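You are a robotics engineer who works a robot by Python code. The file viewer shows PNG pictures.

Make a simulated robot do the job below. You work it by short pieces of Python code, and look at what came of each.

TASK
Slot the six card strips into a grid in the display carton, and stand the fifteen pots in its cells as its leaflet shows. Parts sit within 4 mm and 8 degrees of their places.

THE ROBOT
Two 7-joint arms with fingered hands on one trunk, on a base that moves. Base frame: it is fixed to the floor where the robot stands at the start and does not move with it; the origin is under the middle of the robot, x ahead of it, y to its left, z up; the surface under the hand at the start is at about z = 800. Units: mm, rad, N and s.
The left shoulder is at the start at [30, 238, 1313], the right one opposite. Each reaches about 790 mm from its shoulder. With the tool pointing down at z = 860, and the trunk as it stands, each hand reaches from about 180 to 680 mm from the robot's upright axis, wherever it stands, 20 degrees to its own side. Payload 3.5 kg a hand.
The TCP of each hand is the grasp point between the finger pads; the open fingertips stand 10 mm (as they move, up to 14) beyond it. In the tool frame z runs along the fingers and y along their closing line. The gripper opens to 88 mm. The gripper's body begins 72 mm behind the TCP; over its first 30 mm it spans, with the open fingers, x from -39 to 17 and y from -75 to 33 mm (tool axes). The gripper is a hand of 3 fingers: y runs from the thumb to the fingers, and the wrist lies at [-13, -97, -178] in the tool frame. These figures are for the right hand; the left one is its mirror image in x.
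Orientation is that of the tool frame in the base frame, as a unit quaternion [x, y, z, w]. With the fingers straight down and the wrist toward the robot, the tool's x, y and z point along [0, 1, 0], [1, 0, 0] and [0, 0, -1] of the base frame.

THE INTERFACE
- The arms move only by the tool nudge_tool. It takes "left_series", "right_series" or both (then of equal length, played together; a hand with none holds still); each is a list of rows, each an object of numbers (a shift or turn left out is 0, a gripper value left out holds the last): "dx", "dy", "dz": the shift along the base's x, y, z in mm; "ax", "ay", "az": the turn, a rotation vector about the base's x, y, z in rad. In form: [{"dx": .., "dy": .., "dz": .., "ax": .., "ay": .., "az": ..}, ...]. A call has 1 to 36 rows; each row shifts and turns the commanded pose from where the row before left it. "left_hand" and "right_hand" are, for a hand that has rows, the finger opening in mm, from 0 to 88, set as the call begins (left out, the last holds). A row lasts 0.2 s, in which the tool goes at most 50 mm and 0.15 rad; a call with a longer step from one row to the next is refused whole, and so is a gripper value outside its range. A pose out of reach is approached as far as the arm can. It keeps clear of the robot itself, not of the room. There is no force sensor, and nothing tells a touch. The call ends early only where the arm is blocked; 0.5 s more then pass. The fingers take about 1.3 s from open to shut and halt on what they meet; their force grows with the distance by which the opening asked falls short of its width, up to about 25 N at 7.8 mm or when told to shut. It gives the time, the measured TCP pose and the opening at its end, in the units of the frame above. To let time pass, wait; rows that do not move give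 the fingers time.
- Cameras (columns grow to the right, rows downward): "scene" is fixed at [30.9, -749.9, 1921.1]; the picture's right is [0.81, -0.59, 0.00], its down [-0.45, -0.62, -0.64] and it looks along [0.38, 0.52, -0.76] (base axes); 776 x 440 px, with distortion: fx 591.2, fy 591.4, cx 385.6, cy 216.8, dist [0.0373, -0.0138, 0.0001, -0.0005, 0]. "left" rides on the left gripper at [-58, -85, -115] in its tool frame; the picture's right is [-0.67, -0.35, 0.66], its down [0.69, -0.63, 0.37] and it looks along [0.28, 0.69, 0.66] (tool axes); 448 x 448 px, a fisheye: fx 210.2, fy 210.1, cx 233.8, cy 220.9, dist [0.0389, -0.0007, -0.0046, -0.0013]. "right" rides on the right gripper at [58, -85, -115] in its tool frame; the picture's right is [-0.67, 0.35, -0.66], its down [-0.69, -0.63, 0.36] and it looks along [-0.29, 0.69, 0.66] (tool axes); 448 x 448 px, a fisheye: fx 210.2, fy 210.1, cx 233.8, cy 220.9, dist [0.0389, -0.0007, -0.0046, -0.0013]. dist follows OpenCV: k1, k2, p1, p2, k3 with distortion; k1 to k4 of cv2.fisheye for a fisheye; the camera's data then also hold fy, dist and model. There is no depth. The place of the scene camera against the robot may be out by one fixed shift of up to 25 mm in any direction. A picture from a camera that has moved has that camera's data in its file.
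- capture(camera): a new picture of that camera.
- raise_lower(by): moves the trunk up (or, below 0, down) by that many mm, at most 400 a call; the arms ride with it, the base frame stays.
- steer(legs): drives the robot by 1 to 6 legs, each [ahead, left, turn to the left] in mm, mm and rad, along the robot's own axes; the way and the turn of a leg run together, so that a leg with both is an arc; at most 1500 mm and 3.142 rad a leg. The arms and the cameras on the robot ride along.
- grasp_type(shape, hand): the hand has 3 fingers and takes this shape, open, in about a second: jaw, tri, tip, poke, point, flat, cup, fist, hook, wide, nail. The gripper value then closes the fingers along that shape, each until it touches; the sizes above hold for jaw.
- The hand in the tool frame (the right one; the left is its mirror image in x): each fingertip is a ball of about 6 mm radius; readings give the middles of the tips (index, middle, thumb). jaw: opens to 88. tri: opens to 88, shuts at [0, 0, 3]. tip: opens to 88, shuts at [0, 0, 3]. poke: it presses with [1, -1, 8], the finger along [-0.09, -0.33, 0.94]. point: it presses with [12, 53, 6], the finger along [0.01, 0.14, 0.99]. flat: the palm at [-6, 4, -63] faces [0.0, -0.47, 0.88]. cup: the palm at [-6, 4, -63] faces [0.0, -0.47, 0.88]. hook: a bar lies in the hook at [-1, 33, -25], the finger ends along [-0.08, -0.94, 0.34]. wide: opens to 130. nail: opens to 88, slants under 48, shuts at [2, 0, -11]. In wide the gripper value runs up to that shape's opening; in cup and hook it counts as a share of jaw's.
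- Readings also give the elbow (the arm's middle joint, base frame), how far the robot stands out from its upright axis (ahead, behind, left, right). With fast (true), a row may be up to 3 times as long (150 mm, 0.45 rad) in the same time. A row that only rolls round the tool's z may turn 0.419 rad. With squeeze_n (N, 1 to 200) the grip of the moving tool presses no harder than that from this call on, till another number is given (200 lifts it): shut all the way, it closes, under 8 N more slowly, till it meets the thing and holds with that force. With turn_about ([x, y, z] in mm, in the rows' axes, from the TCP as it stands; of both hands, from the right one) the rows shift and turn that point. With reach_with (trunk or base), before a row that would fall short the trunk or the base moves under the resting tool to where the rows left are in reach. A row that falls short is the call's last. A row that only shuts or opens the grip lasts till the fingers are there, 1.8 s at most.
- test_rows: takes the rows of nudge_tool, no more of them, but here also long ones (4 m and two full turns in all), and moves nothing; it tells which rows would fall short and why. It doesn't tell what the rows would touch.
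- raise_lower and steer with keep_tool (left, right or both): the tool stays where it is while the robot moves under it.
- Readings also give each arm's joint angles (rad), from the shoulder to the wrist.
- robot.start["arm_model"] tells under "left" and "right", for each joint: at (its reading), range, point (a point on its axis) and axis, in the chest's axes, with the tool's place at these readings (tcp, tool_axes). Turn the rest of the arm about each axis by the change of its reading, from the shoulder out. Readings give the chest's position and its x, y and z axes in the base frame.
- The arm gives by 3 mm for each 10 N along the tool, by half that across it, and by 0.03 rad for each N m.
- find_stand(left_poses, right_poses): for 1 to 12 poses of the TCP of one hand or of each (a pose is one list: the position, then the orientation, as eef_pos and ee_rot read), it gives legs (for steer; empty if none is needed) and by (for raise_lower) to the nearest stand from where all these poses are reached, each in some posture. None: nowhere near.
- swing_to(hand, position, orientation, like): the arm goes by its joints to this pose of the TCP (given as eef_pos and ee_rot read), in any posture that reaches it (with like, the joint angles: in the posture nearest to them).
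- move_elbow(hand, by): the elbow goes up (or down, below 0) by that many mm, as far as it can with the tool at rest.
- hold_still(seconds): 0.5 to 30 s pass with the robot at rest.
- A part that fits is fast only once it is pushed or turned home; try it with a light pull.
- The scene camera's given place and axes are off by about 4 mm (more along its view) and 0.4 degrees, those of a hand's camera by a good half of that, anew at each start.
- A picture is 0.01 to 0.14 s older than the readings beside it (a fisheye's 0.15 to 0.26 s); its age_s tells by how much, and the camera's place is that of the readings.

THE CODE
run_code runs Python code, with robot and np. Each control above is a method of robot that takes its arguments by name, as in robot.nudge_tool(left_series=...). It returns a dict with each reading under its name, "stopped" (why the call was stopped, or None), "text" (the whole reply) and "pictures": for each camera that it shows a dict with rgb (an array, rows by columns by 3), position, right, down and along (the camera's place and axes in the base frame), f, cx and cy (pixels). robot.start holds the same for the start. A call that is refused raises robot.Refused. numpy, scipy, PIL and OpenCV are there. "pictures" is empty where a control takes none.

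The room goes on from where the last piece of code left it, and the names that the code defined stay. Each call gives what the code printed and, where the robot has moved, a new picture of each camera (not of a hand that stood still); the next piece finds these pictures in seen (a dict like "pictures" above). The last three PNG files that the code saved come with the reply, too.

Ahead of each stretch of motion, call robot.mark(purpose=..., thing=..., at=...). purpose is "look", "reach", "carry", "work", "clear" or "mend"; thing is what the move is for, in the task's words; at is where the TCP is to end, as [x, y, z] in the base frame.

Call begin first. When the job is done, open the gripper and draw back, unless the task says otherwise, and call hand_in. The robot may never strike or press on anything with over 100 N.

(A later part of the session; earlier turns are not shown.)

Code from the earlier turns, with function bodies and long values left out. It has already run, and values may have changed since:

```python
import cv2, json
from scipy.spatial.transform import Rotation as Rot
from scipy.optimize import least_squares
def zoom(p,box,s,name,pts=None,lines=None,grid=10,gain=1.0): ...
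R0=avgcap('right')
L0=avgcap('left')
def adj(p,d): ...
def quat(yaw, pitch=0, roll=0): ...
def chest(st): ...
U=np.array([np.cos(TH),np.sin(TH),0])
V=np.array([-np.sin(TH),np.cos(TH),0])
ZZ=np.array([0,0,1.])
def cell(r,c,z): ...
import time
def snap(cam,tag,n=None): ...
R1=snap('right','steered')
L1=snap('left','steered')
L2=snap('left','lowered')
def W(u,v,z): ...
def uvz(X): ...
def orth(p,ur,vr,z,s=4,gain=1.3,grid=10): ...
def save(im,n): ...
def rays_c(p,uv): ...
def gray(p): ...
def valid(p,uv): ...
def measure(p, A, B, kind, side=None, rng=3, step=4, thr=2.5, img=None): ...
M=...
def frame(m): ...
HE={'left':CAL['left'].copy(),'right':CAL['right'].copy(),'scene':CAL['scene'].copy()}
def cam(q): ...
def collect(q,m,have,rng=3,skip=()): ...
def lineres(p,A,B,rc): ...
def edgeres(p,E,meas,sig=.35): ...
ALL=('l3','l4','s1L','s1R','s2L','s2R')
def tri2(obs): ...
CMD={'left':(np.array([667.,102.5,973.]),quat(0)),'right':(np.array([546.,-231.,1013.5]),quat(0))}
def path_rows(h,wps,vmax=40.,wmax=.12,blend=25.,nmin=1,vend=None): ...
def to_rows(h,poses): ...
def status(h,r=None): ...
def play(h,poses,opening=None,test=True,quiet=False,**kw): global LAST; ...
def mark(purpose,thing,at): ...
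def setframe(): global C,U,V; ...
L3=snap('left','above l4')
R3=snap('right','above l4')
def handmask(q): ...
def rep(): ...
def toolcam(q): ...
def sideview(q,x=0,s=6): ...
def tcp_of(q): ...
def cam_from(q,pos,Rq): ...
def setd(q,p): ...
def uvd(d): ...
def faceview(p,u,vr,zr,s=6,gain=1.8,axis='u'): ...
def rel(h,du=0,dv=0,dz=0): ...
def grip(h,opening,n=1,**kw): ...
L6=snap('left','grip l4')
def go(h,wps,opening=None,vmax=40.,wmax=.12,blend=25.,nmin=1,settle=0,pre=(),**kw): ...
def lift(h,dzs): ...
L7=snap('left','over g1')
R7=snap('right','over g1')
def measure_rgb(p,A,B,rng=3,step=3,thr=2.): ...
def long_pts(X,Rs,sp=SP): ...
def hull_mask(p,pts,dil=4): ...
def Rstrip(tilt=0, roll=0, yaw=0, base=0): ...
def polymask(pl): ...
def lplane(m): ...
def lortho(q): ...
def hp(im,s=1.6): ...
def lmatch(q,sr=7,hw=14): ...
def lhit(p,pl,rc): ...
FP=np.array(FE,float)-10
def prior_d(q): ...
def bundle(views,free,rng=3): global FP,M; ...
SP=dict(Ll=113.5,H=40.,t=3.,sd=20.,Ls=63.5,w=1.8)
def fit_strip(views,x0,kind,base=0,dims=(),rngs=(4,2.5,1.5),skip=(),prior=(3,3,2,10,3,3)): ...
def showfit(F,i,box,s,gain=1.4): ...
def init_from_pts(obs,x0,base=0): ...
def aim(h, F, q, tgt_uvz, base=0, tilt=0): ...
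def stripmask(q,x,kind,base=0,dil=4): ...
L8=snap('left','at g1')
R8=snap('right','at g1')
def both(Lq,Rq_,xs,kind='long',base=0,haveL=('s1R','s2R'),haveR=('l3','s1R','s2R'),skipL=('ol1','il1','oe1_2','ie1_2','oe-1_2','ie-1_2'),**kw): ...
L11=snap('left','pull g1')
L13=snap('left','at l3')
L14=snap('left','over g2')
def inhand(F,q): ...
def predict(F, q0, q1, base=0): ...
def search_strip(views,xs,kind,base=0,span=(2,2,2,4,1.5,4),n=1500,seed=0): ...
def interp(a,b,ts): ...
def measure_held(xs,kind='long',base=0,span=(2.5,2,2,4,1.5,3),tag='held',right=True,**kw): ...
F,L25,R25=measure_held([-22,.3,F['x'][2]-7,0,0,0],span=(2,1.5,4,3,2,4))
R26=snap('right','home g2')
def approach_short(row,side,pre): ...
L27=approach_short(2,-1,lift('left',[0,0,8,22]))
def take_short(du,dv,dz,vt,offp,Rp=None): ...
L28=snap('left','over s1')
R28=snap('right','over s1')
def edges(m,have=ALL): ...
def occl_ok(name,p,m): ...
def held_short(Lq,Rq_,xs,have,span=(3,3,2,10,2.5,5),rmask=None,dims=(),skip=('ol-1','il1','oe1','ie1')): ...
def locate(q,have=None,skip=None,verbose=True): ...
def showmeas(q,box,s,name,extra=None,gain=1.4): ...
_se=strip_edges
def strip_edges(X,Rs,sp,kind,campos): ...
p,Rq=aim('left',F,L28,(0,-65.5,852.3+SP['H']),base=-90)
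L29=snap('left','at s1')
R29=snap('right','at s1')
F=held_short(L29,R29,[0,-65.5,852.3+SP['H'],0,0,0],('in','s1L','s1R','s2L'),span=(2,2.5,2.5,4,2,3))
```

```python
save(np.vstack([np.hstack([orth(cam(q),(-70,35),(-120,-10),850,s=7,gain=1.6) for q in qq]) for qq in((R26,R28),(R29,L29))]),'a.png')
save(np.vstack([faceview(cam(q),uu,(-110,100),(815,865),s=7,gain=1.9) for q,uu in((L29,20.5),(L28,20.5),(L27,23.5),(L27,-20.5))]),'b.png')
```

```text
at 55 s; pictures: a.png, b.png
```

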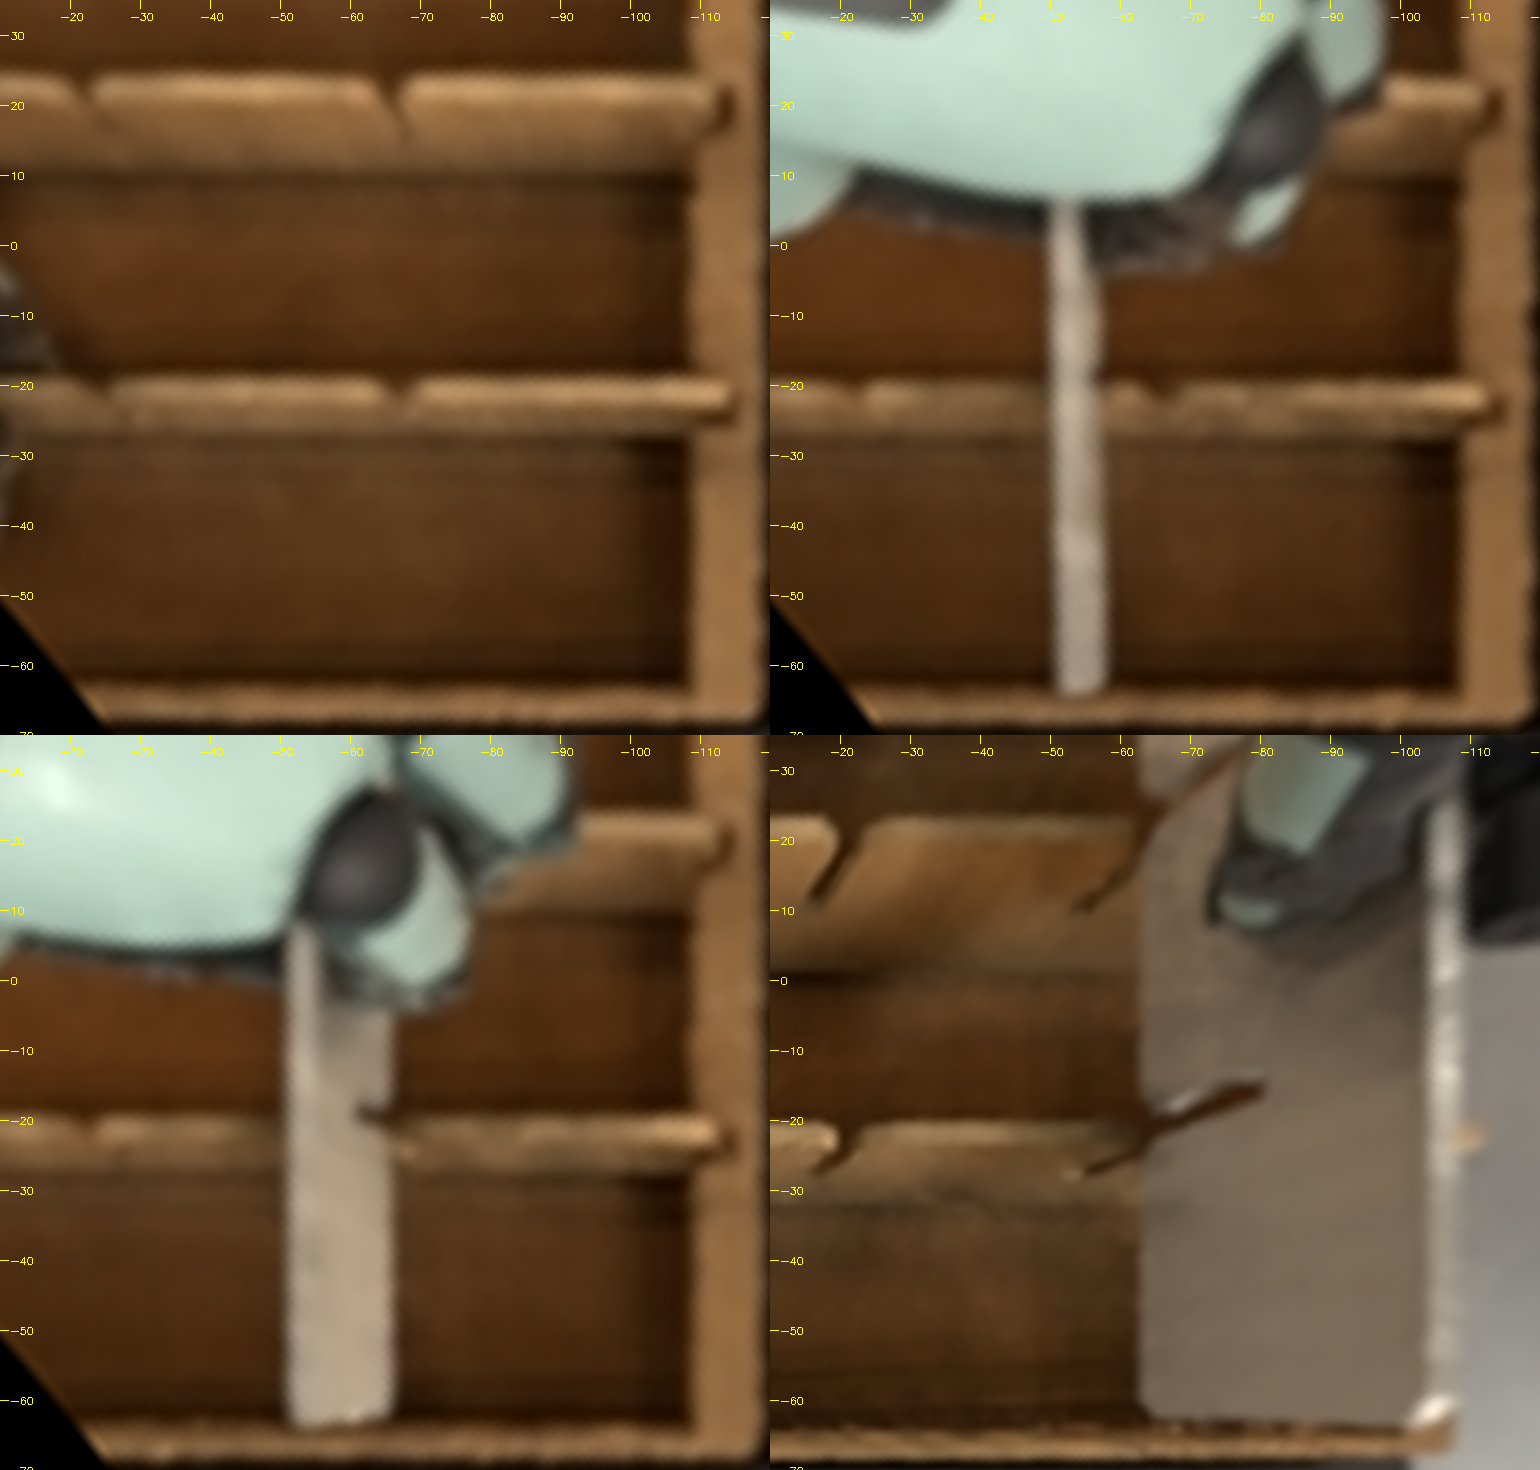

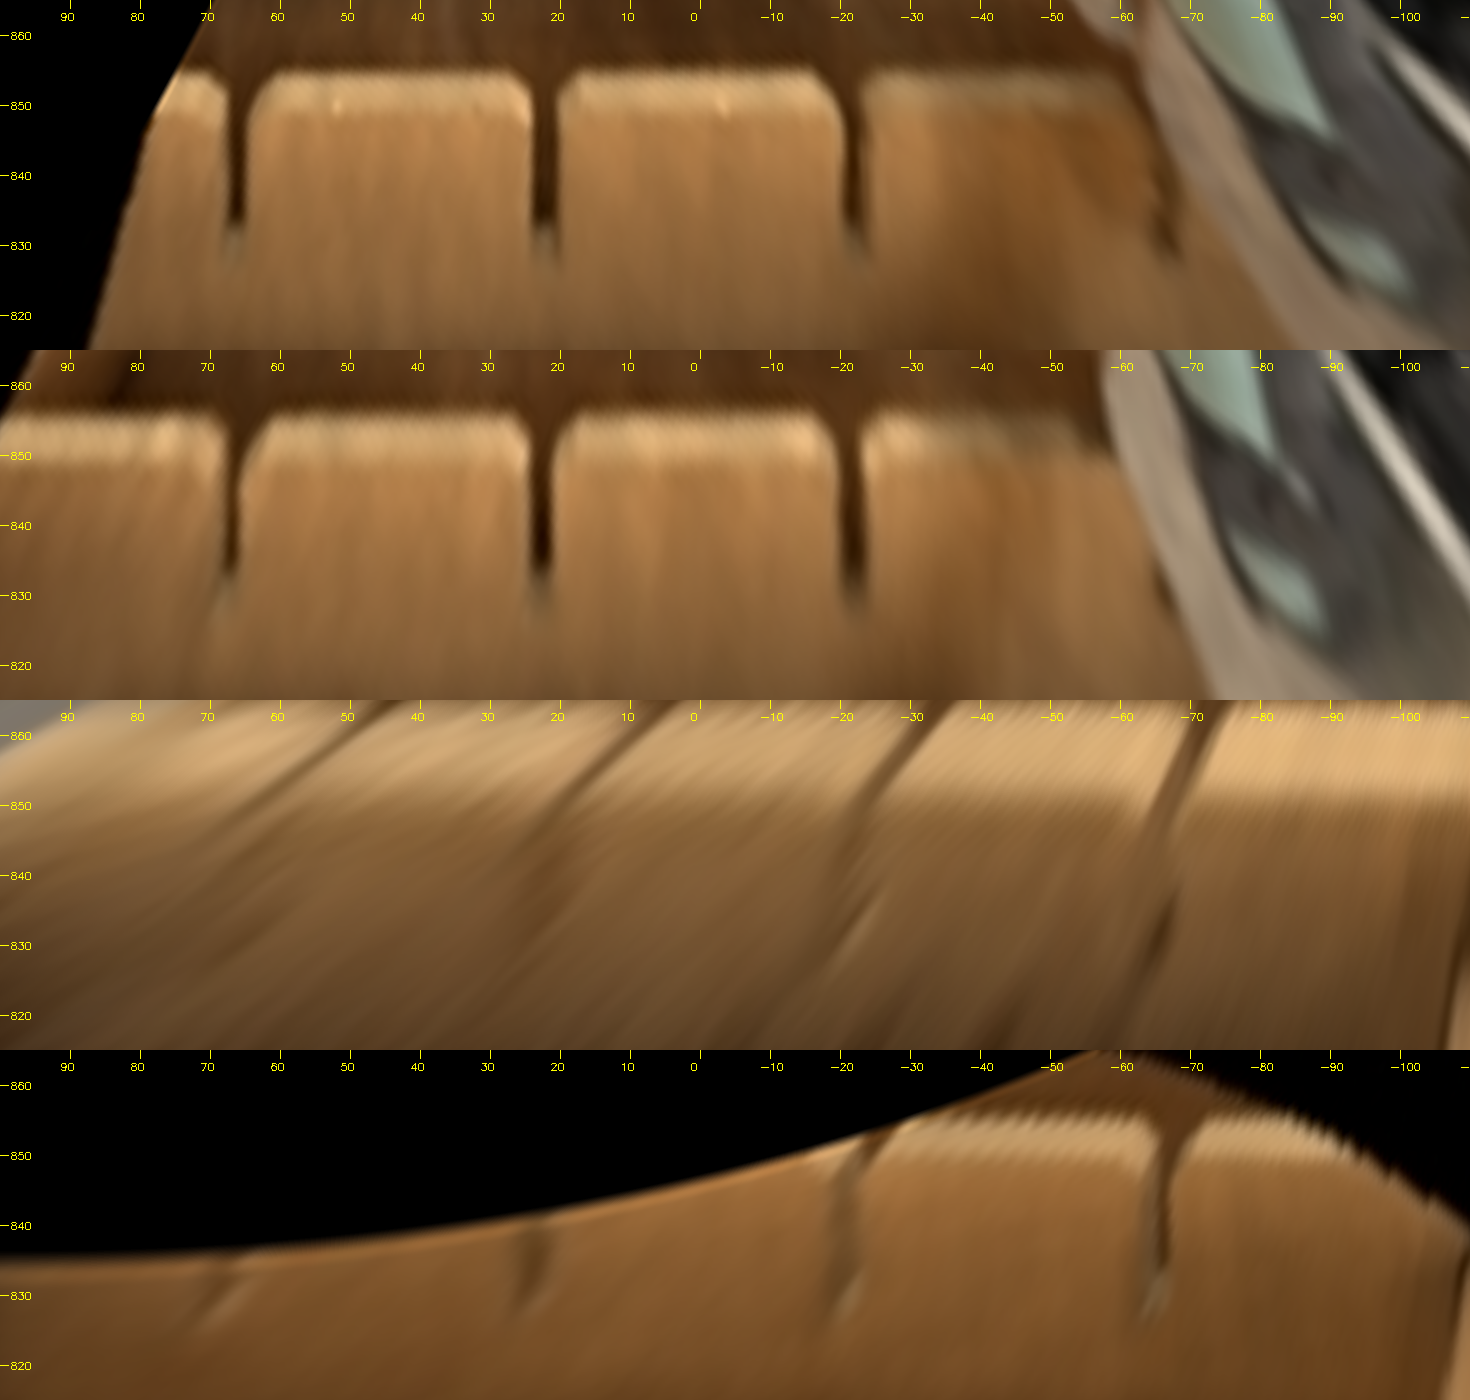

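```python
p,Rq=aim('left',F,L29,(0.2,-65.4,F['x'][2]),base=-90,tilt=.3); mark('work','short card strip',p-ZZ*44)
play('left',[(p-ZZ*d,Rq) for d in(0,2,5,9,13,16,16,16)])
L30=snap('left','in s1'); R30=snap('right','in s1')
save(np.hstack([zoom(q,(170,160,350,340),5,None,gain=1.6,grid=20) for q in (L29,L30)]),'a.png')
```

```text
left cmd [ 506.6 -105.8  866.8] read-cmd [-0.2  1.3  0.5] rot [ 0.58 -0.13 -0.1 ] gap 2.3 tips [[-4.1, 3.9, 3.1], [8.8, 4.7, 3.3], [0.5, -7.4, 1.4]] q [0.798, 0.33, -1.066, 1.754, 1.175, -1.168, 0.234] elbow [412.3, 283.0, 1011.5] chest [148.7, -0.5, 1219.7] t 56.9
at 57 s; pictures: scene, left, a.png
```

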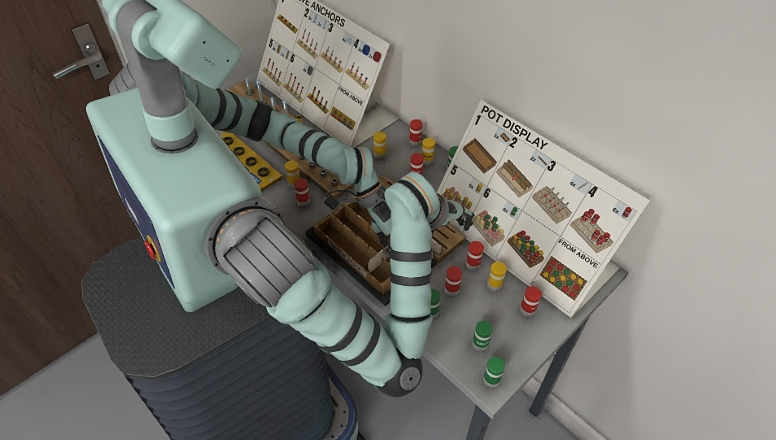

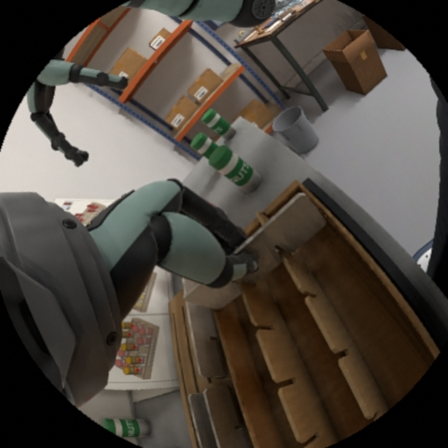

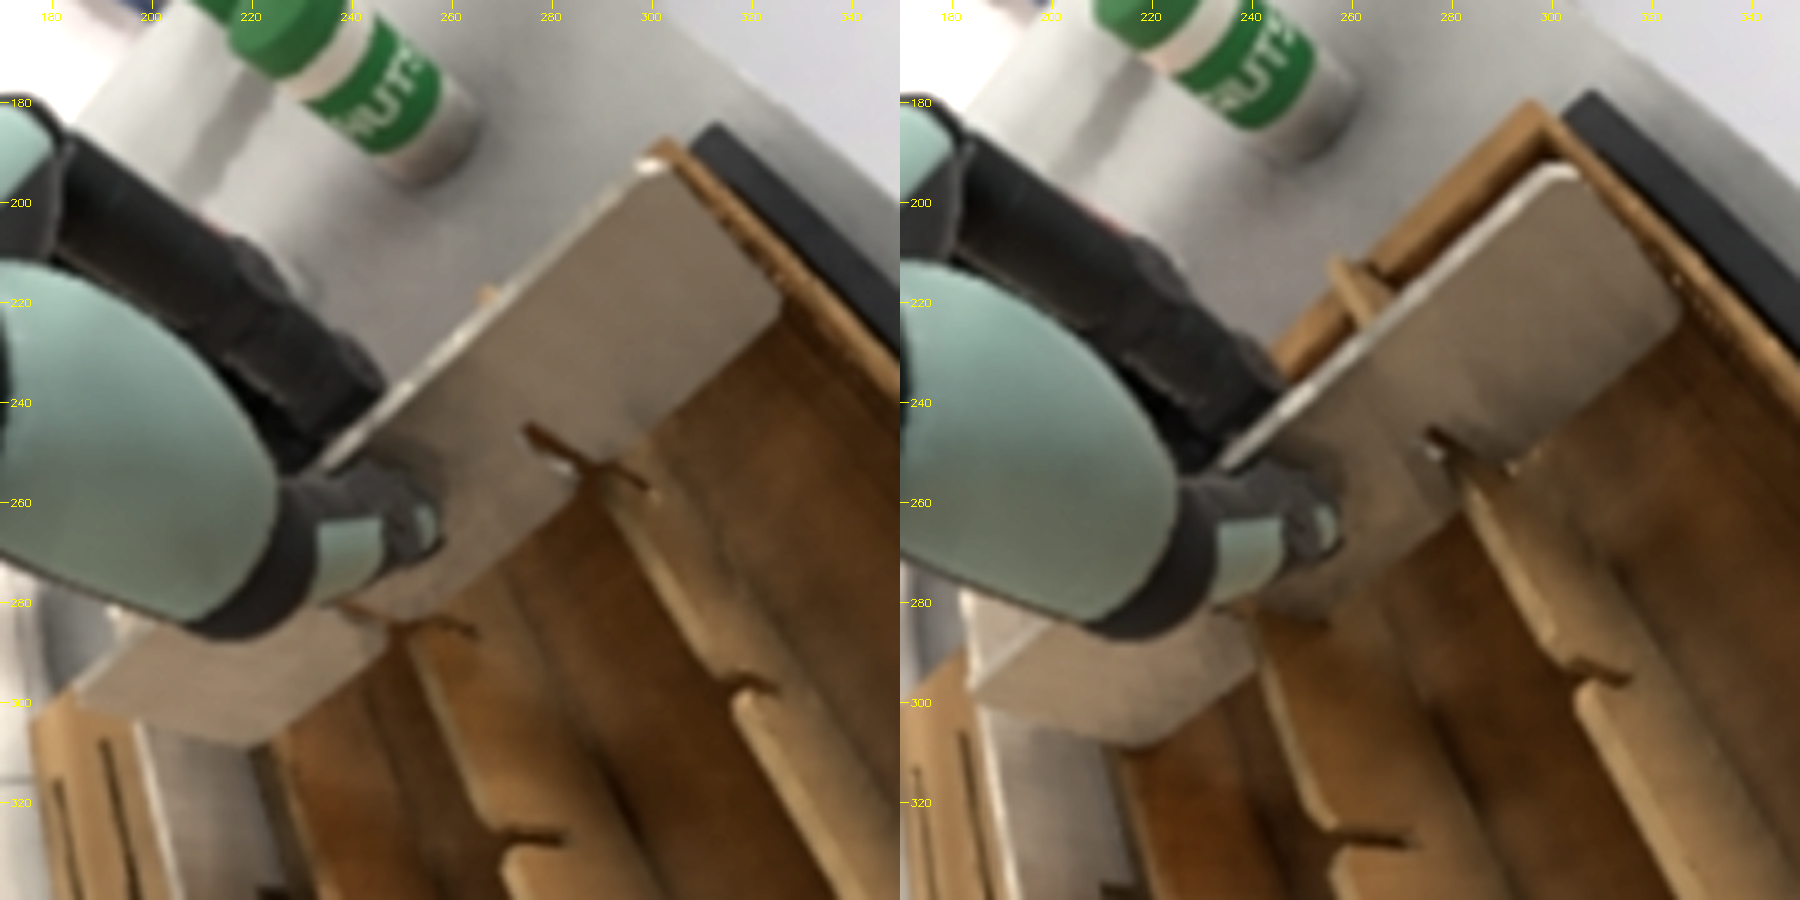

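```python
play('left',lift('left',[-6,-14,-21,-26,-29.5,-29.5,-29.5]))
L31=snap('left','home s1'); R31=snap('right','home s1')
L31['cmd']=CMD['left']; L31['mask']=handmask(L31)|stripmask(L31,[0,-66,850,0,0,0],'short',-90,dil=6); locate(L31,have=('in','s1L','s1R','s2L'),skip=('ol-1','il1','oe1','ie1'))
save(zoom(L31,(160,140,380,360),5,None,gain=1.7,grid=20),'a.png')
save(faceview(cam(L31),-64,(-80,80),(795,865),s=7,gain=1.9,axis='v'),'b.png')
```

```text
left cmd [ 506.6 -105.8  837.3] read-cmd [0.7 2.7 2.8] rot [-0.02  0.16 -0.11] gap 2.3 tips [[-4.2, 4.1, 3.3], [8.8, 4.7, 3.3], [0.5, -7.4, 1.4]] q [0.761, 0.314, -1.086, 1.686, 1.145, -1.087, 0.152] elbow [401.9, 281.5, 1001.7] chest [148.3, -0.3, 1219.8] t 58.5  
left home s1 uvz [-1.35, -64.89, 838.75] vis-cmd [-0.89  1.87  1.45] read-cmd [1.04 2.62 2.8 ] rot vis-cmd [-0.46 -1.42 -0.21] rms 1.59 n 159 lf 0
at 58 s; pictures: scene, left, a.png, b.png
```

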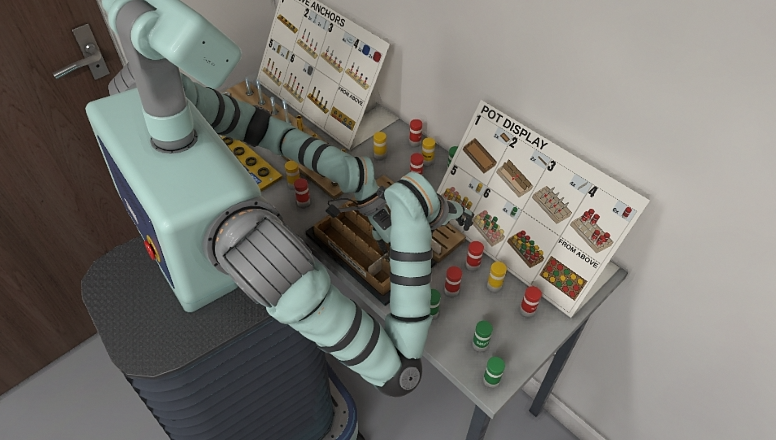

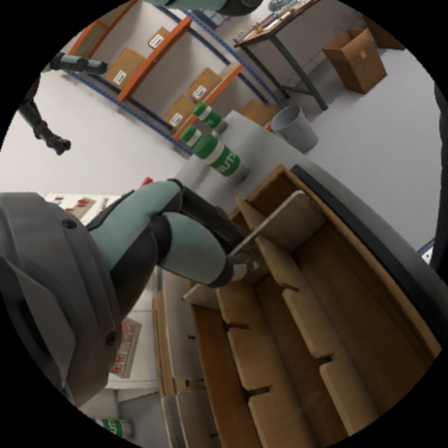

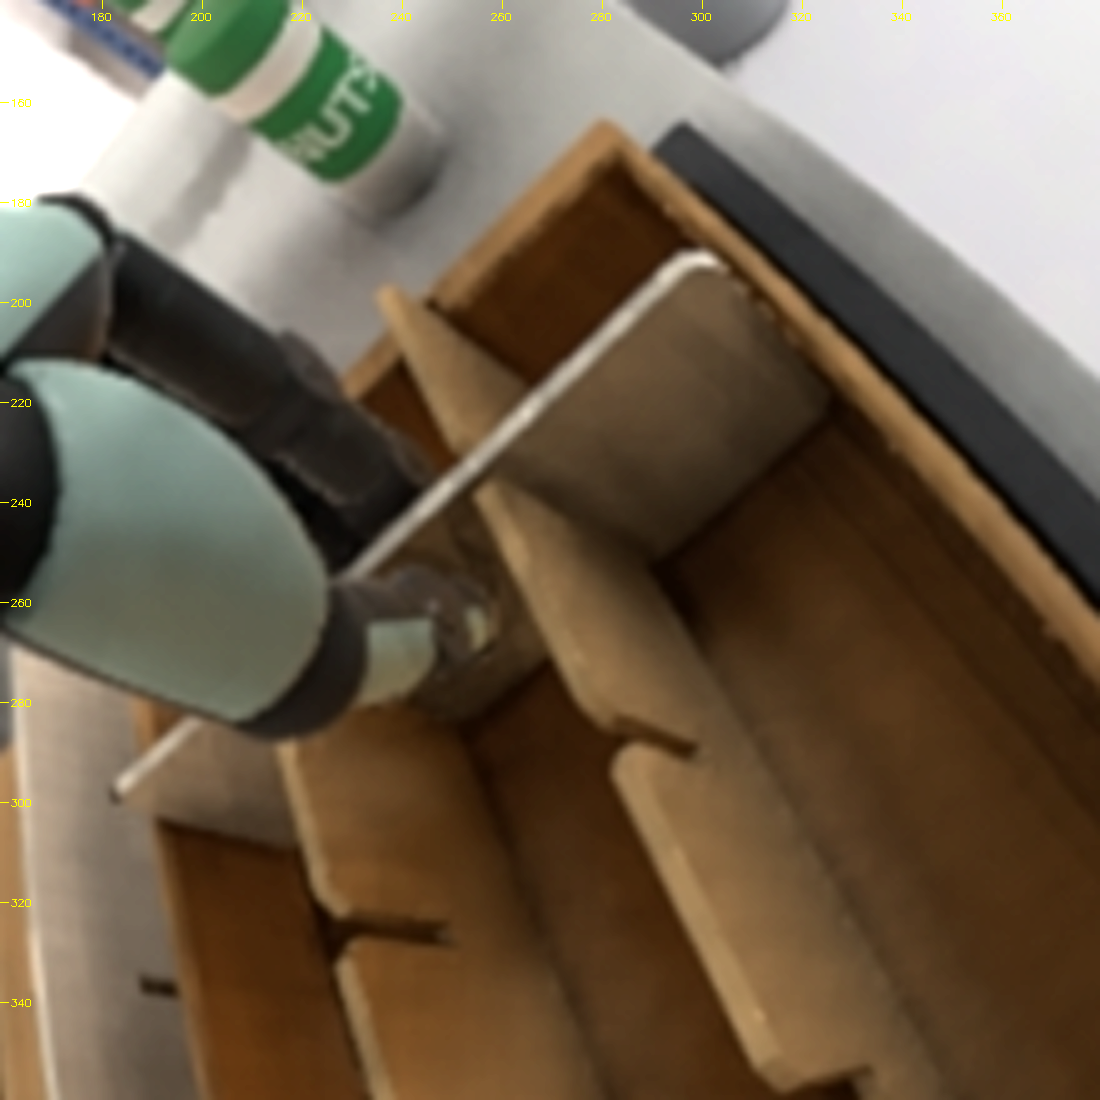

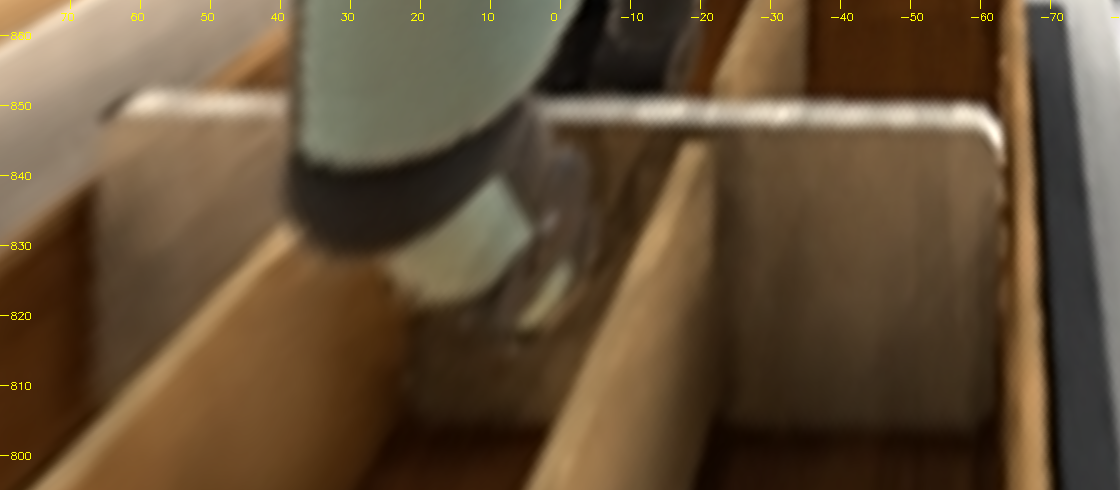

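```python
RS=Rot.from_euler('z',1.5,degrees=True)*quat(M['th'],5)
RP=Rot.from_euler('z',-90,degrees=True)*RS
OFF=U*-1.3+V*1.1+ZZ*1.
def approach_short(row,side,pre):
    tgt=W(M['u%d'%row]-.5,side*69.3-2,861)-OFF
    mark('reach','short card strip',tgt)
    old=CMD['left']; CMD['left']=pre[-1]; up=pre[-1][0].copy(); up[2]=880; d=tgt-up; d[2]=0; d/=np.linalg.norm(d)
    ps=path_rows('left',[(up,),(tgt+ZZ*16-d*4,RS),(tgt,)],vmax=30,wmax=.14,blend=8); CMD['left']=old
    play('left',pre+ps+[ps[-1]]*3,opening=10)
    return snap('left','at short')
mark('clear','short card strip',rel('left',dz=30))
L32=approach_short(1,-1,lift('left',[2,2,10,22]))
locate(L32,have=('in','c-1.5','s1L','s1R','s2L'),skip=('LN','KN','LF','KF'))
showmeas(L32,(100,90,448,448),3,'a.png');
```

```text
left cmd [607.3 -97.5 860. ] read-cmd [-2.2  1.1  1.7] rot [ 0.42 -0.01 -0.3 ] gap 11.4 tips [[-5.3, 10.0, 3.4], [9.0, 11.2, 2.8], [-0.1, -10.1, 2.1]] q [0.74, -0.105, -0.93, 1.398, 0.422, -1.969, 1.906] elbow [375.1, 157.5, 990.3] chest [146.3, -1.4, 1220.3] t 62.7  
left at short uvz [98.04, -70.86, 861.8] vis-cmd [-2.37  1.54  1.8 ] read-cmd [-2.03  1.44  1.7 ] rot vis-cmd [0.39 0.11 0.09] rms 1.02 n 225 lf 21
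at 63 s; pictures: scene, left, a.png
```

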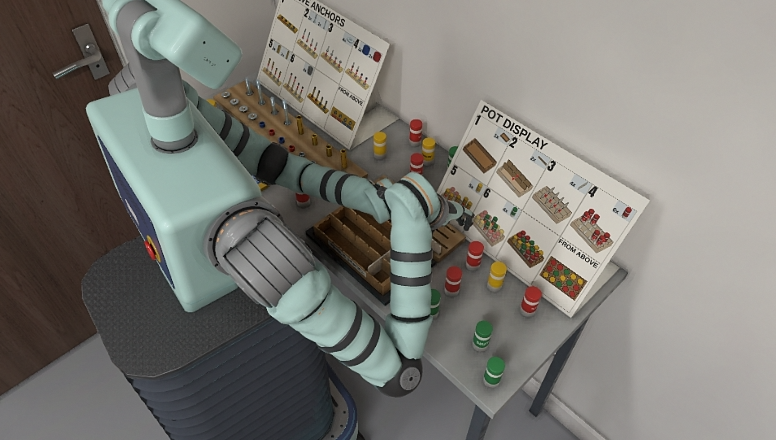

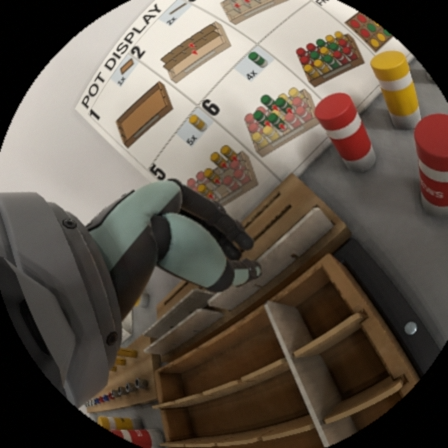

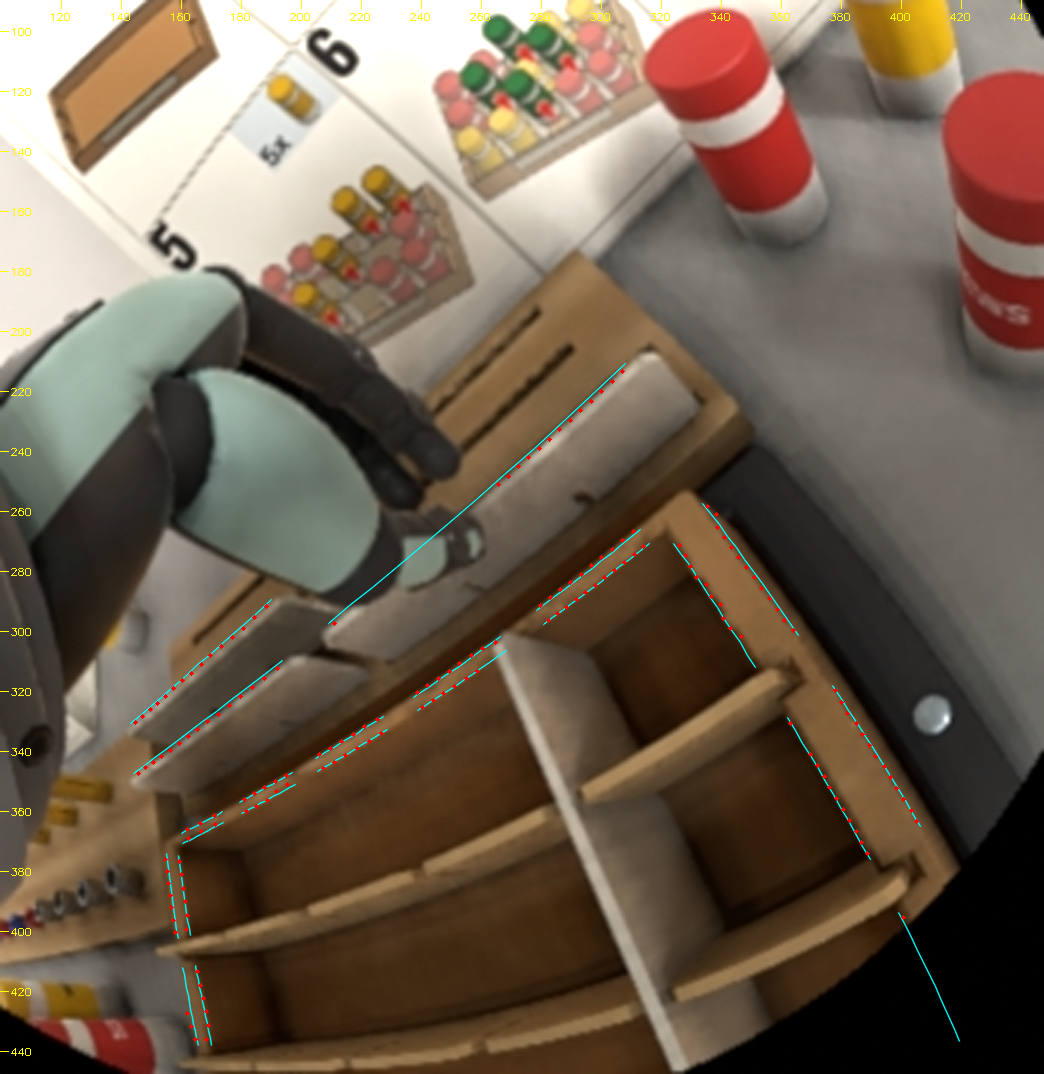

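```python
_edges3=edges
def edges(m,have=None):
    if have is None:
        E=_edges3(m,ALL); E.update(_edges3(m,ALL+('in',))); return E
    return _edges3(m,have)
for q in (L0,R0,L1,R1,L2,L3,R3): q['have']=('l3','s1L','s1R','s2L','s2R')
BV=[L0,R0,L2,L3,R3,L6,L7,R7,L8,L11,L13,L14,L25,L27,L28,L29,L31,L32]
for q in (L13,L27,L32): q['loose']=1.5
free=['x','y','th','zt','a','b','ai','bi','zs','u1','u2','u3','vl','lu','lt','ly','zl','vf','vn']
t0=time.time()
sol,sd=bundle(BV,free,rng=2.5)
rep(); setframe(); print(time.time()-t0)
```

```text
0.6828119407840533
x=498.97(0.59) y=-40.04(0.54) th=8.02(0.13) zt=837.72(0.85) a=119.17(0.22) b=69.40(0.13) ai=108.99(0.20) bi=65.25(0.11) zs=844.88(0.86) u1=100.04(0.19) u2=124.35(0.23) u3=148.50(0.27) vl=0.18(0.18) lu=0.35(0.95) lt=-1.22(0.10) ly=-0.03(0.13) zl=850.53(0.86) vf=1.28(0.46) vn=0.94(0.47)
left [ 0.2  2.9 -1.3] [ 0.01 -0.15 -0.05]
right [ 1.7 -1.7  1.6] [-0.45 -0.03 -0.33]
scene [ -3.2 -11.2   8.3] [-0.43  0.19 -0.14]
left start [ 0.3  1.6 -0.1] [-0.06 -0.07 -0.06] [ -59.3  -84.5 -114.9]
right start [-0.5 -0.2  2.1] [ 0.05  0.01 -0.11] [  57.7  -84.5 -114. ]
left lowered [ 3.7  0.8 -2.1] [-0.01  0.08 -0.05] [ -56.6  -85.3 -115.9]
left above l4 [ 1.5 -0.4 -2.4] [ 0.03 -0.08  0.05] [ -58.5  -85.1 -115.1]
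right above l4 [ 0.   0.6 -0.6] [-0.07 -0.01  0.01] [  57.4  -83.7 -115.5]
left grip l4 [ 2.8  0.  -1.1] [ 0.06 -0.06  0.12] [ -59.1  -86.7 -115.9]
left over g1 [ 0.6 -0.2  0.1] [ 0.07  0.01 -0.14] [ -58.2  -86.1 -115.2]
right over g1 [-0.3  0.4 -0.2] [-0.04 -0.01  0.02] [  57.4  -83.7 -115.5]
left at g1 [ 0.2 -0.1 -1.4] [ 0.08 -0.11 -0.01] [ -58.1  -86.5 -114.9]
left pull g1 [-0.3 -0.5 -0.2] [0.08 0.15 0.03] [ -58.1  -84.5 -114.6]
left at l3 [3.4 0.4 0.5] [-0.33  0.02  0.16] [ -58.7  -86.6 -114.7]
left over g2 [-0.2 -0.6 -2.7] [ 0.11 -0.04  0.02] [ -58.7  -84.9 -116.3]
left held [-0.9  0.2 -1.7] [ 0.09  0.07 -0.04] [ -57.8  -84.9 -115.7]
left at short [ 2.4  0.2 -0.4] [-0.14  0.01 -0.12] [ -59.5  -86.4 -113.8]
left over s1 [ 0.1 -0.   0.4] [ 0.04  0.11 -0.04] [ -58.8  -84.2 -117.2]
left at s1 [ 0.5 -2.5  1. ] [-0.13  0.03 -0.07] [ -60.3  -86.2 -114.5]
left home s1 [-2.   1.6 -1.9] [ 0.06 -0.61  0.47] [ -58.5  -83.1 -115.2]
left at short [ 1.5 -0.7 -0.6] [-0.17  0.02  0.01] [ -57.8  -84.7 -115.7]
82.56775617599487
at 63 s; pictures: none, as the robot has not moved
```

```python
zt=M['zt']; locate(R8); pos,Rq=locate(L32); h=uvz(pos)
take_short(M['u1']-.3-h[0],0,M['zs']-7.5-h[2],-21,U*(-2.3+1.3)+V*(.2-.5)+ZZ*(-9.5))
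L33=snap('left','over s2'); R33=snap('right','over s2')
RM3=polymask([(0,100),(70,100),(85,205),(60,232),(30,222),(0,190)])
SP['H']=43.; 
F=held_short(L33,R33,[0,-21.5,899,0,0,0],('in','c-1.5','s1L','s2L'),span=(3,3,3,7,2.5,5),rmask=RM3)
save(showfit(F,0,(170,170,350,330),7),'a.png'); save(showfit(F,1,(0,170,120,310),8),'b.png'); showmeas(L33,(160,150,448,448),4,'c.png');
```

```text
right at g1 uvz [19.59, -196.17, 1012.45] vis-cmd [-0.34 -0.51 -1.05] read-cmd [-1.23 -0.13 -1.1 ] rot vis-cmd [-0.06  0.08  0.04] rms 0.45 n 200 lf 28
left at short uvz [98.23, -70.92, 861.46] vis-cmd [-1.03  1.13  1.46] read-cmd [-2.03  1.44  1.7 ] rot vis-cmd [ 0.4   0.11 -0.01] rms 0.68 n 225 lf 21
left cmd [608.8 -97.3 835.9] read-cmd [-1.8  2.   0.7] rot [ 0.25 -0.02 -0.23] gap 0.9 tips [[-4.7, 4.9, 3.1], [10.3, 6.3, 2.8], [0.5, -6.6, 1.7]] q [0.82, -0.045, -1.061, 1.333, 0.513, -1.895, 2.018] elbow [395.6, 170.6, 1002.9] chest [146.5, -1.3, 1220.2] t 65.1  
left cmd [501.  -61.3 889.5] read-cmd [0.4 3.2 1.8] rot [0.16 0.08 0.  ] gap 0.0 tips [[-4.7, 4.9, 3.1], [9.0, 5.6, 3.0], [-0.2, -5.7, 1.9]] q [1.073, 0.6, -1.344, 1.941, 1.192, -0.897, 0.431] elbow [459.2, 338.6, 1098.3] chest [146.7, -0.2, 1219.4] t 69.6  
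left over s2 uvz [-2.33, -18.34, 890.94] vis-cmd [-1.33  2.96  1.44] read-cmd [0.89 3.08 1.8 ] rot vis-cmd [ 0.55 -0.16  0.24] rms 0.54 n 162 lf 1
search [-2.91, -19.33, 899.87, 4.06, 0.85, 4.2]
strip u,v,z,tilt,roll,yaw [-1.76, -19.86, 899.57, 4.37, 0.27, 3.58] sd [0.18, 0.26, 0.25, 0.29, 0.23, 0.22] rms 0.78
  bottom ends [[61.6, -12.7, 857.3], [-64.7, -20.5, 856.1]]
in hand (array([ 0.56,  2.19, -8.48]), array([8.81, 0.22, 1.94]))
  slot mouths [[20.4, -15.2, 856.9], [-23.5, -17.9, 856.5]]
at 70 s; pictures: scene, left, a.png, b.png, c.png
```

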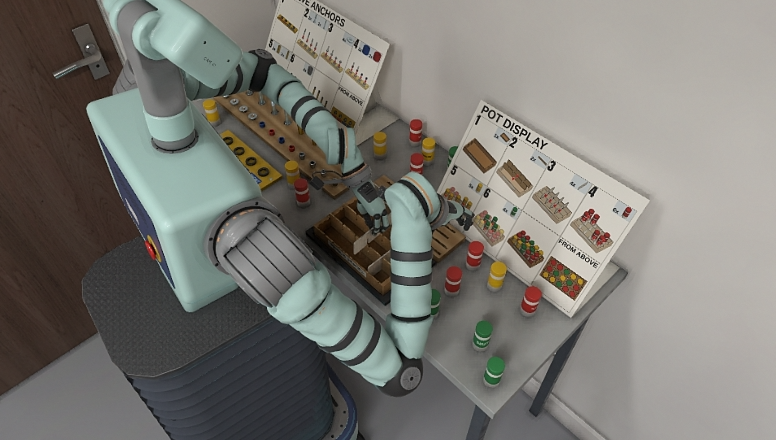

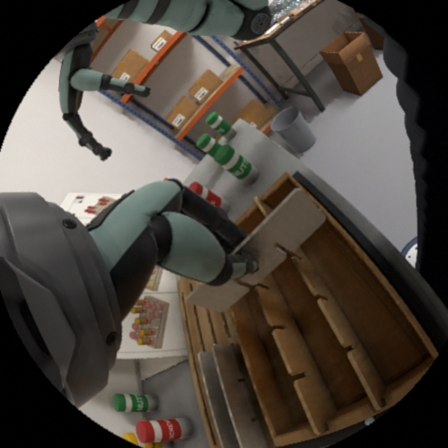

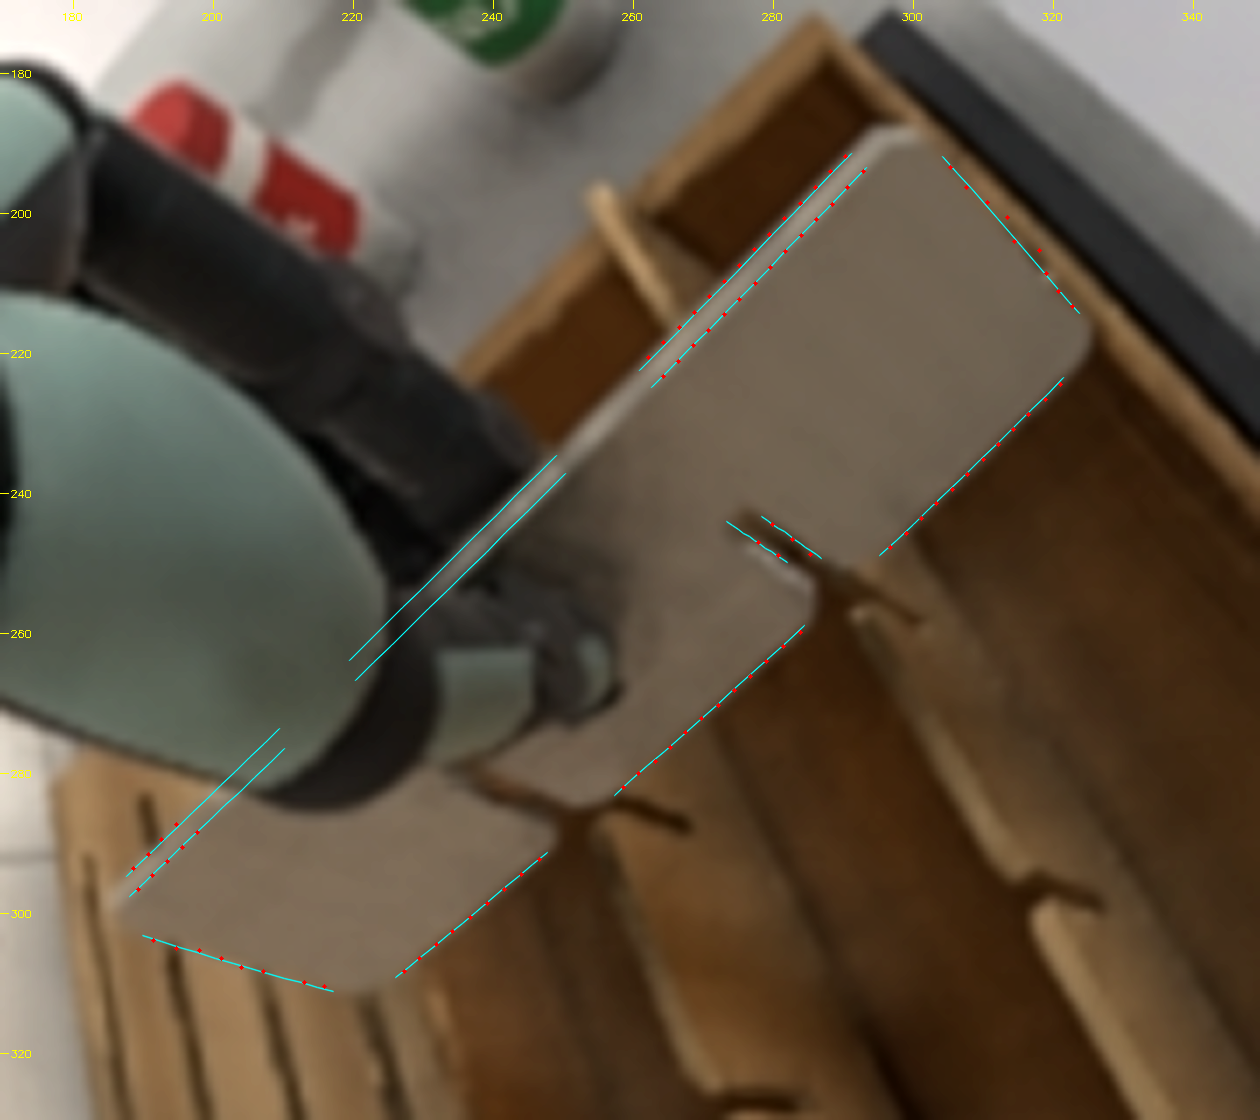

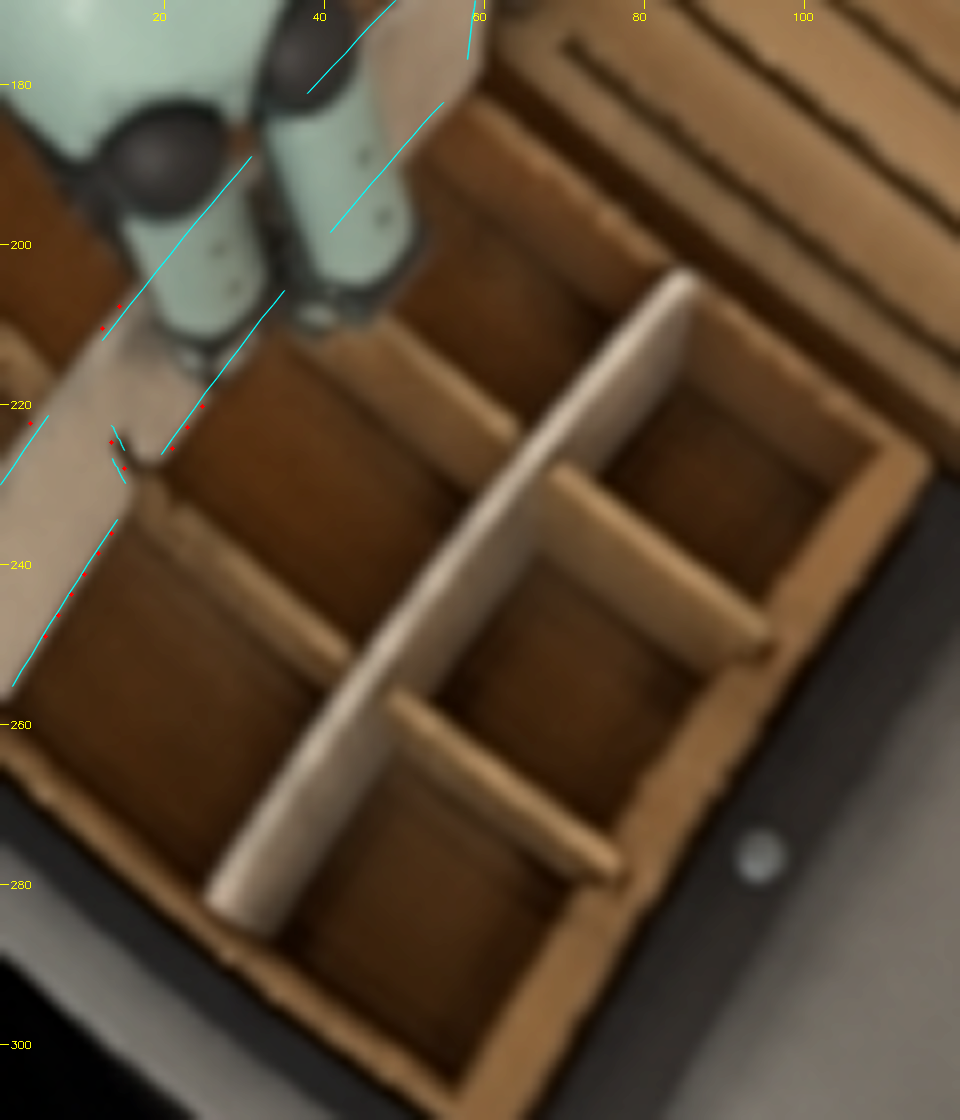

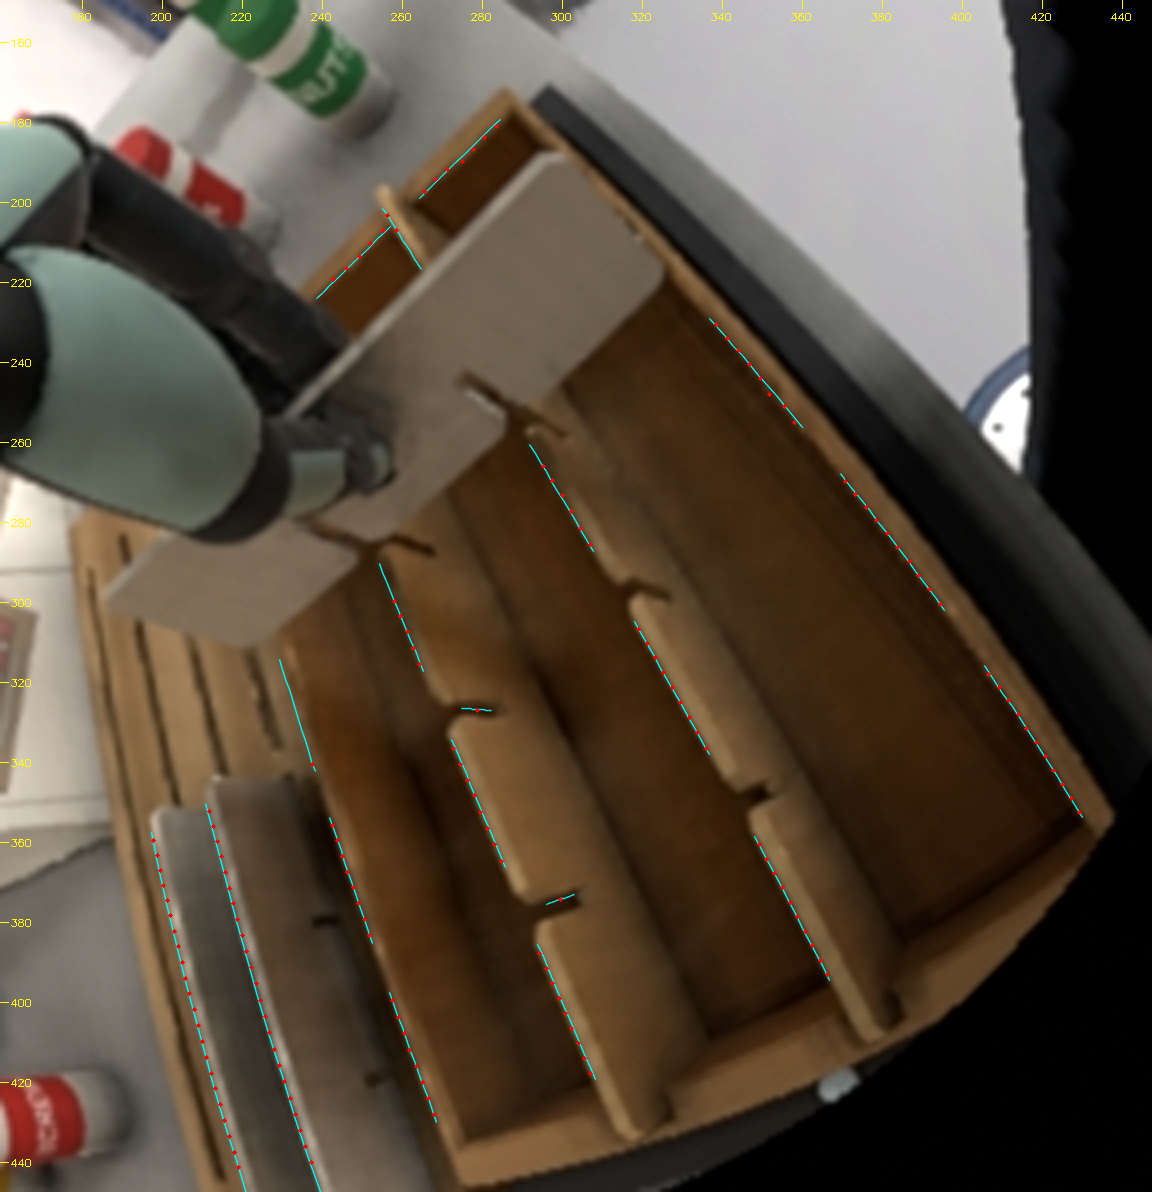

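```python
p,Rq=aim('left',F,L33,(0.2,-21.2,853+SP['H']),base=-90); mark('carry','short card strip',p)
play('left',interp(CMD['left'],(p,Rq),[.45,1])+[(p,Rq)]*3)
L34=snap('left','at s2'); R34=snap('right','at s2')
F=held_short(L34,R34,[0,-21.2,853+SP['H'],0,0,0],('in','c-1.5','s1L','s2L'),span=(2,2.5,2.5,4,2,3),rmask=RM3,skip=('ol-1','il1'))
save(showfit(F,0,(170,170,350,330),7),'a.png')
save(np.hstack([orth(cam(q),(-70,70),(-80,30),850.5,s=7,gain=1.6) for q in(R34,L34)]),'b.png')
```

```text
left cmd [503.2 -62.9 885.8] read-cmd [-1.5  1.5  1.7] rot [0.3  0.03 0.35] gap 0.0 tips [[-4.7, 4.9, 3.1], [9.0, 5.6, 3.0], [-0.2, -5.7, 1.9]] q [1.049, 0.621, -1.346, 1.909, 1.237, -0.764, 0.248] elbow [454.1, 343.2, 1092.1] chest [146.6, -0.2, 1219.4] t 70.7  
left at s2 uvz [-0.47, -21.42, 887.37] vis-cmd [-1.44  1.85  1.52] read-cmd [-1.25  1.74  1.65] rot vis-cmd [ 0.41 -0.24  0.57] rms 0.68 n 170 lf 2
search [-0.83, -21.32, 896.41, -1.15, 0.17, 0.59]
strip u,v,z,tilt,roll,yaw [-0.32, -21.33, 896.84, -0.8, 0.0, 0.34] sd [0.2, 0.25, 0.21, 0.27, 0.23, 0.22] rms 0.83
  bottom ends [[63.0, -21.6, 853.8], [-63.6, -22.3, 853.8]]
in hand (array([ 0.13,  1.39, -9.37]), array([8.14, 0.17, 1.96]))
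  slot mouths [[21.7, -21.8, 853.8], [-22.3, -22.1, 853.8]]
at 71 s; pictures: scene, left, a.png, b.png
```

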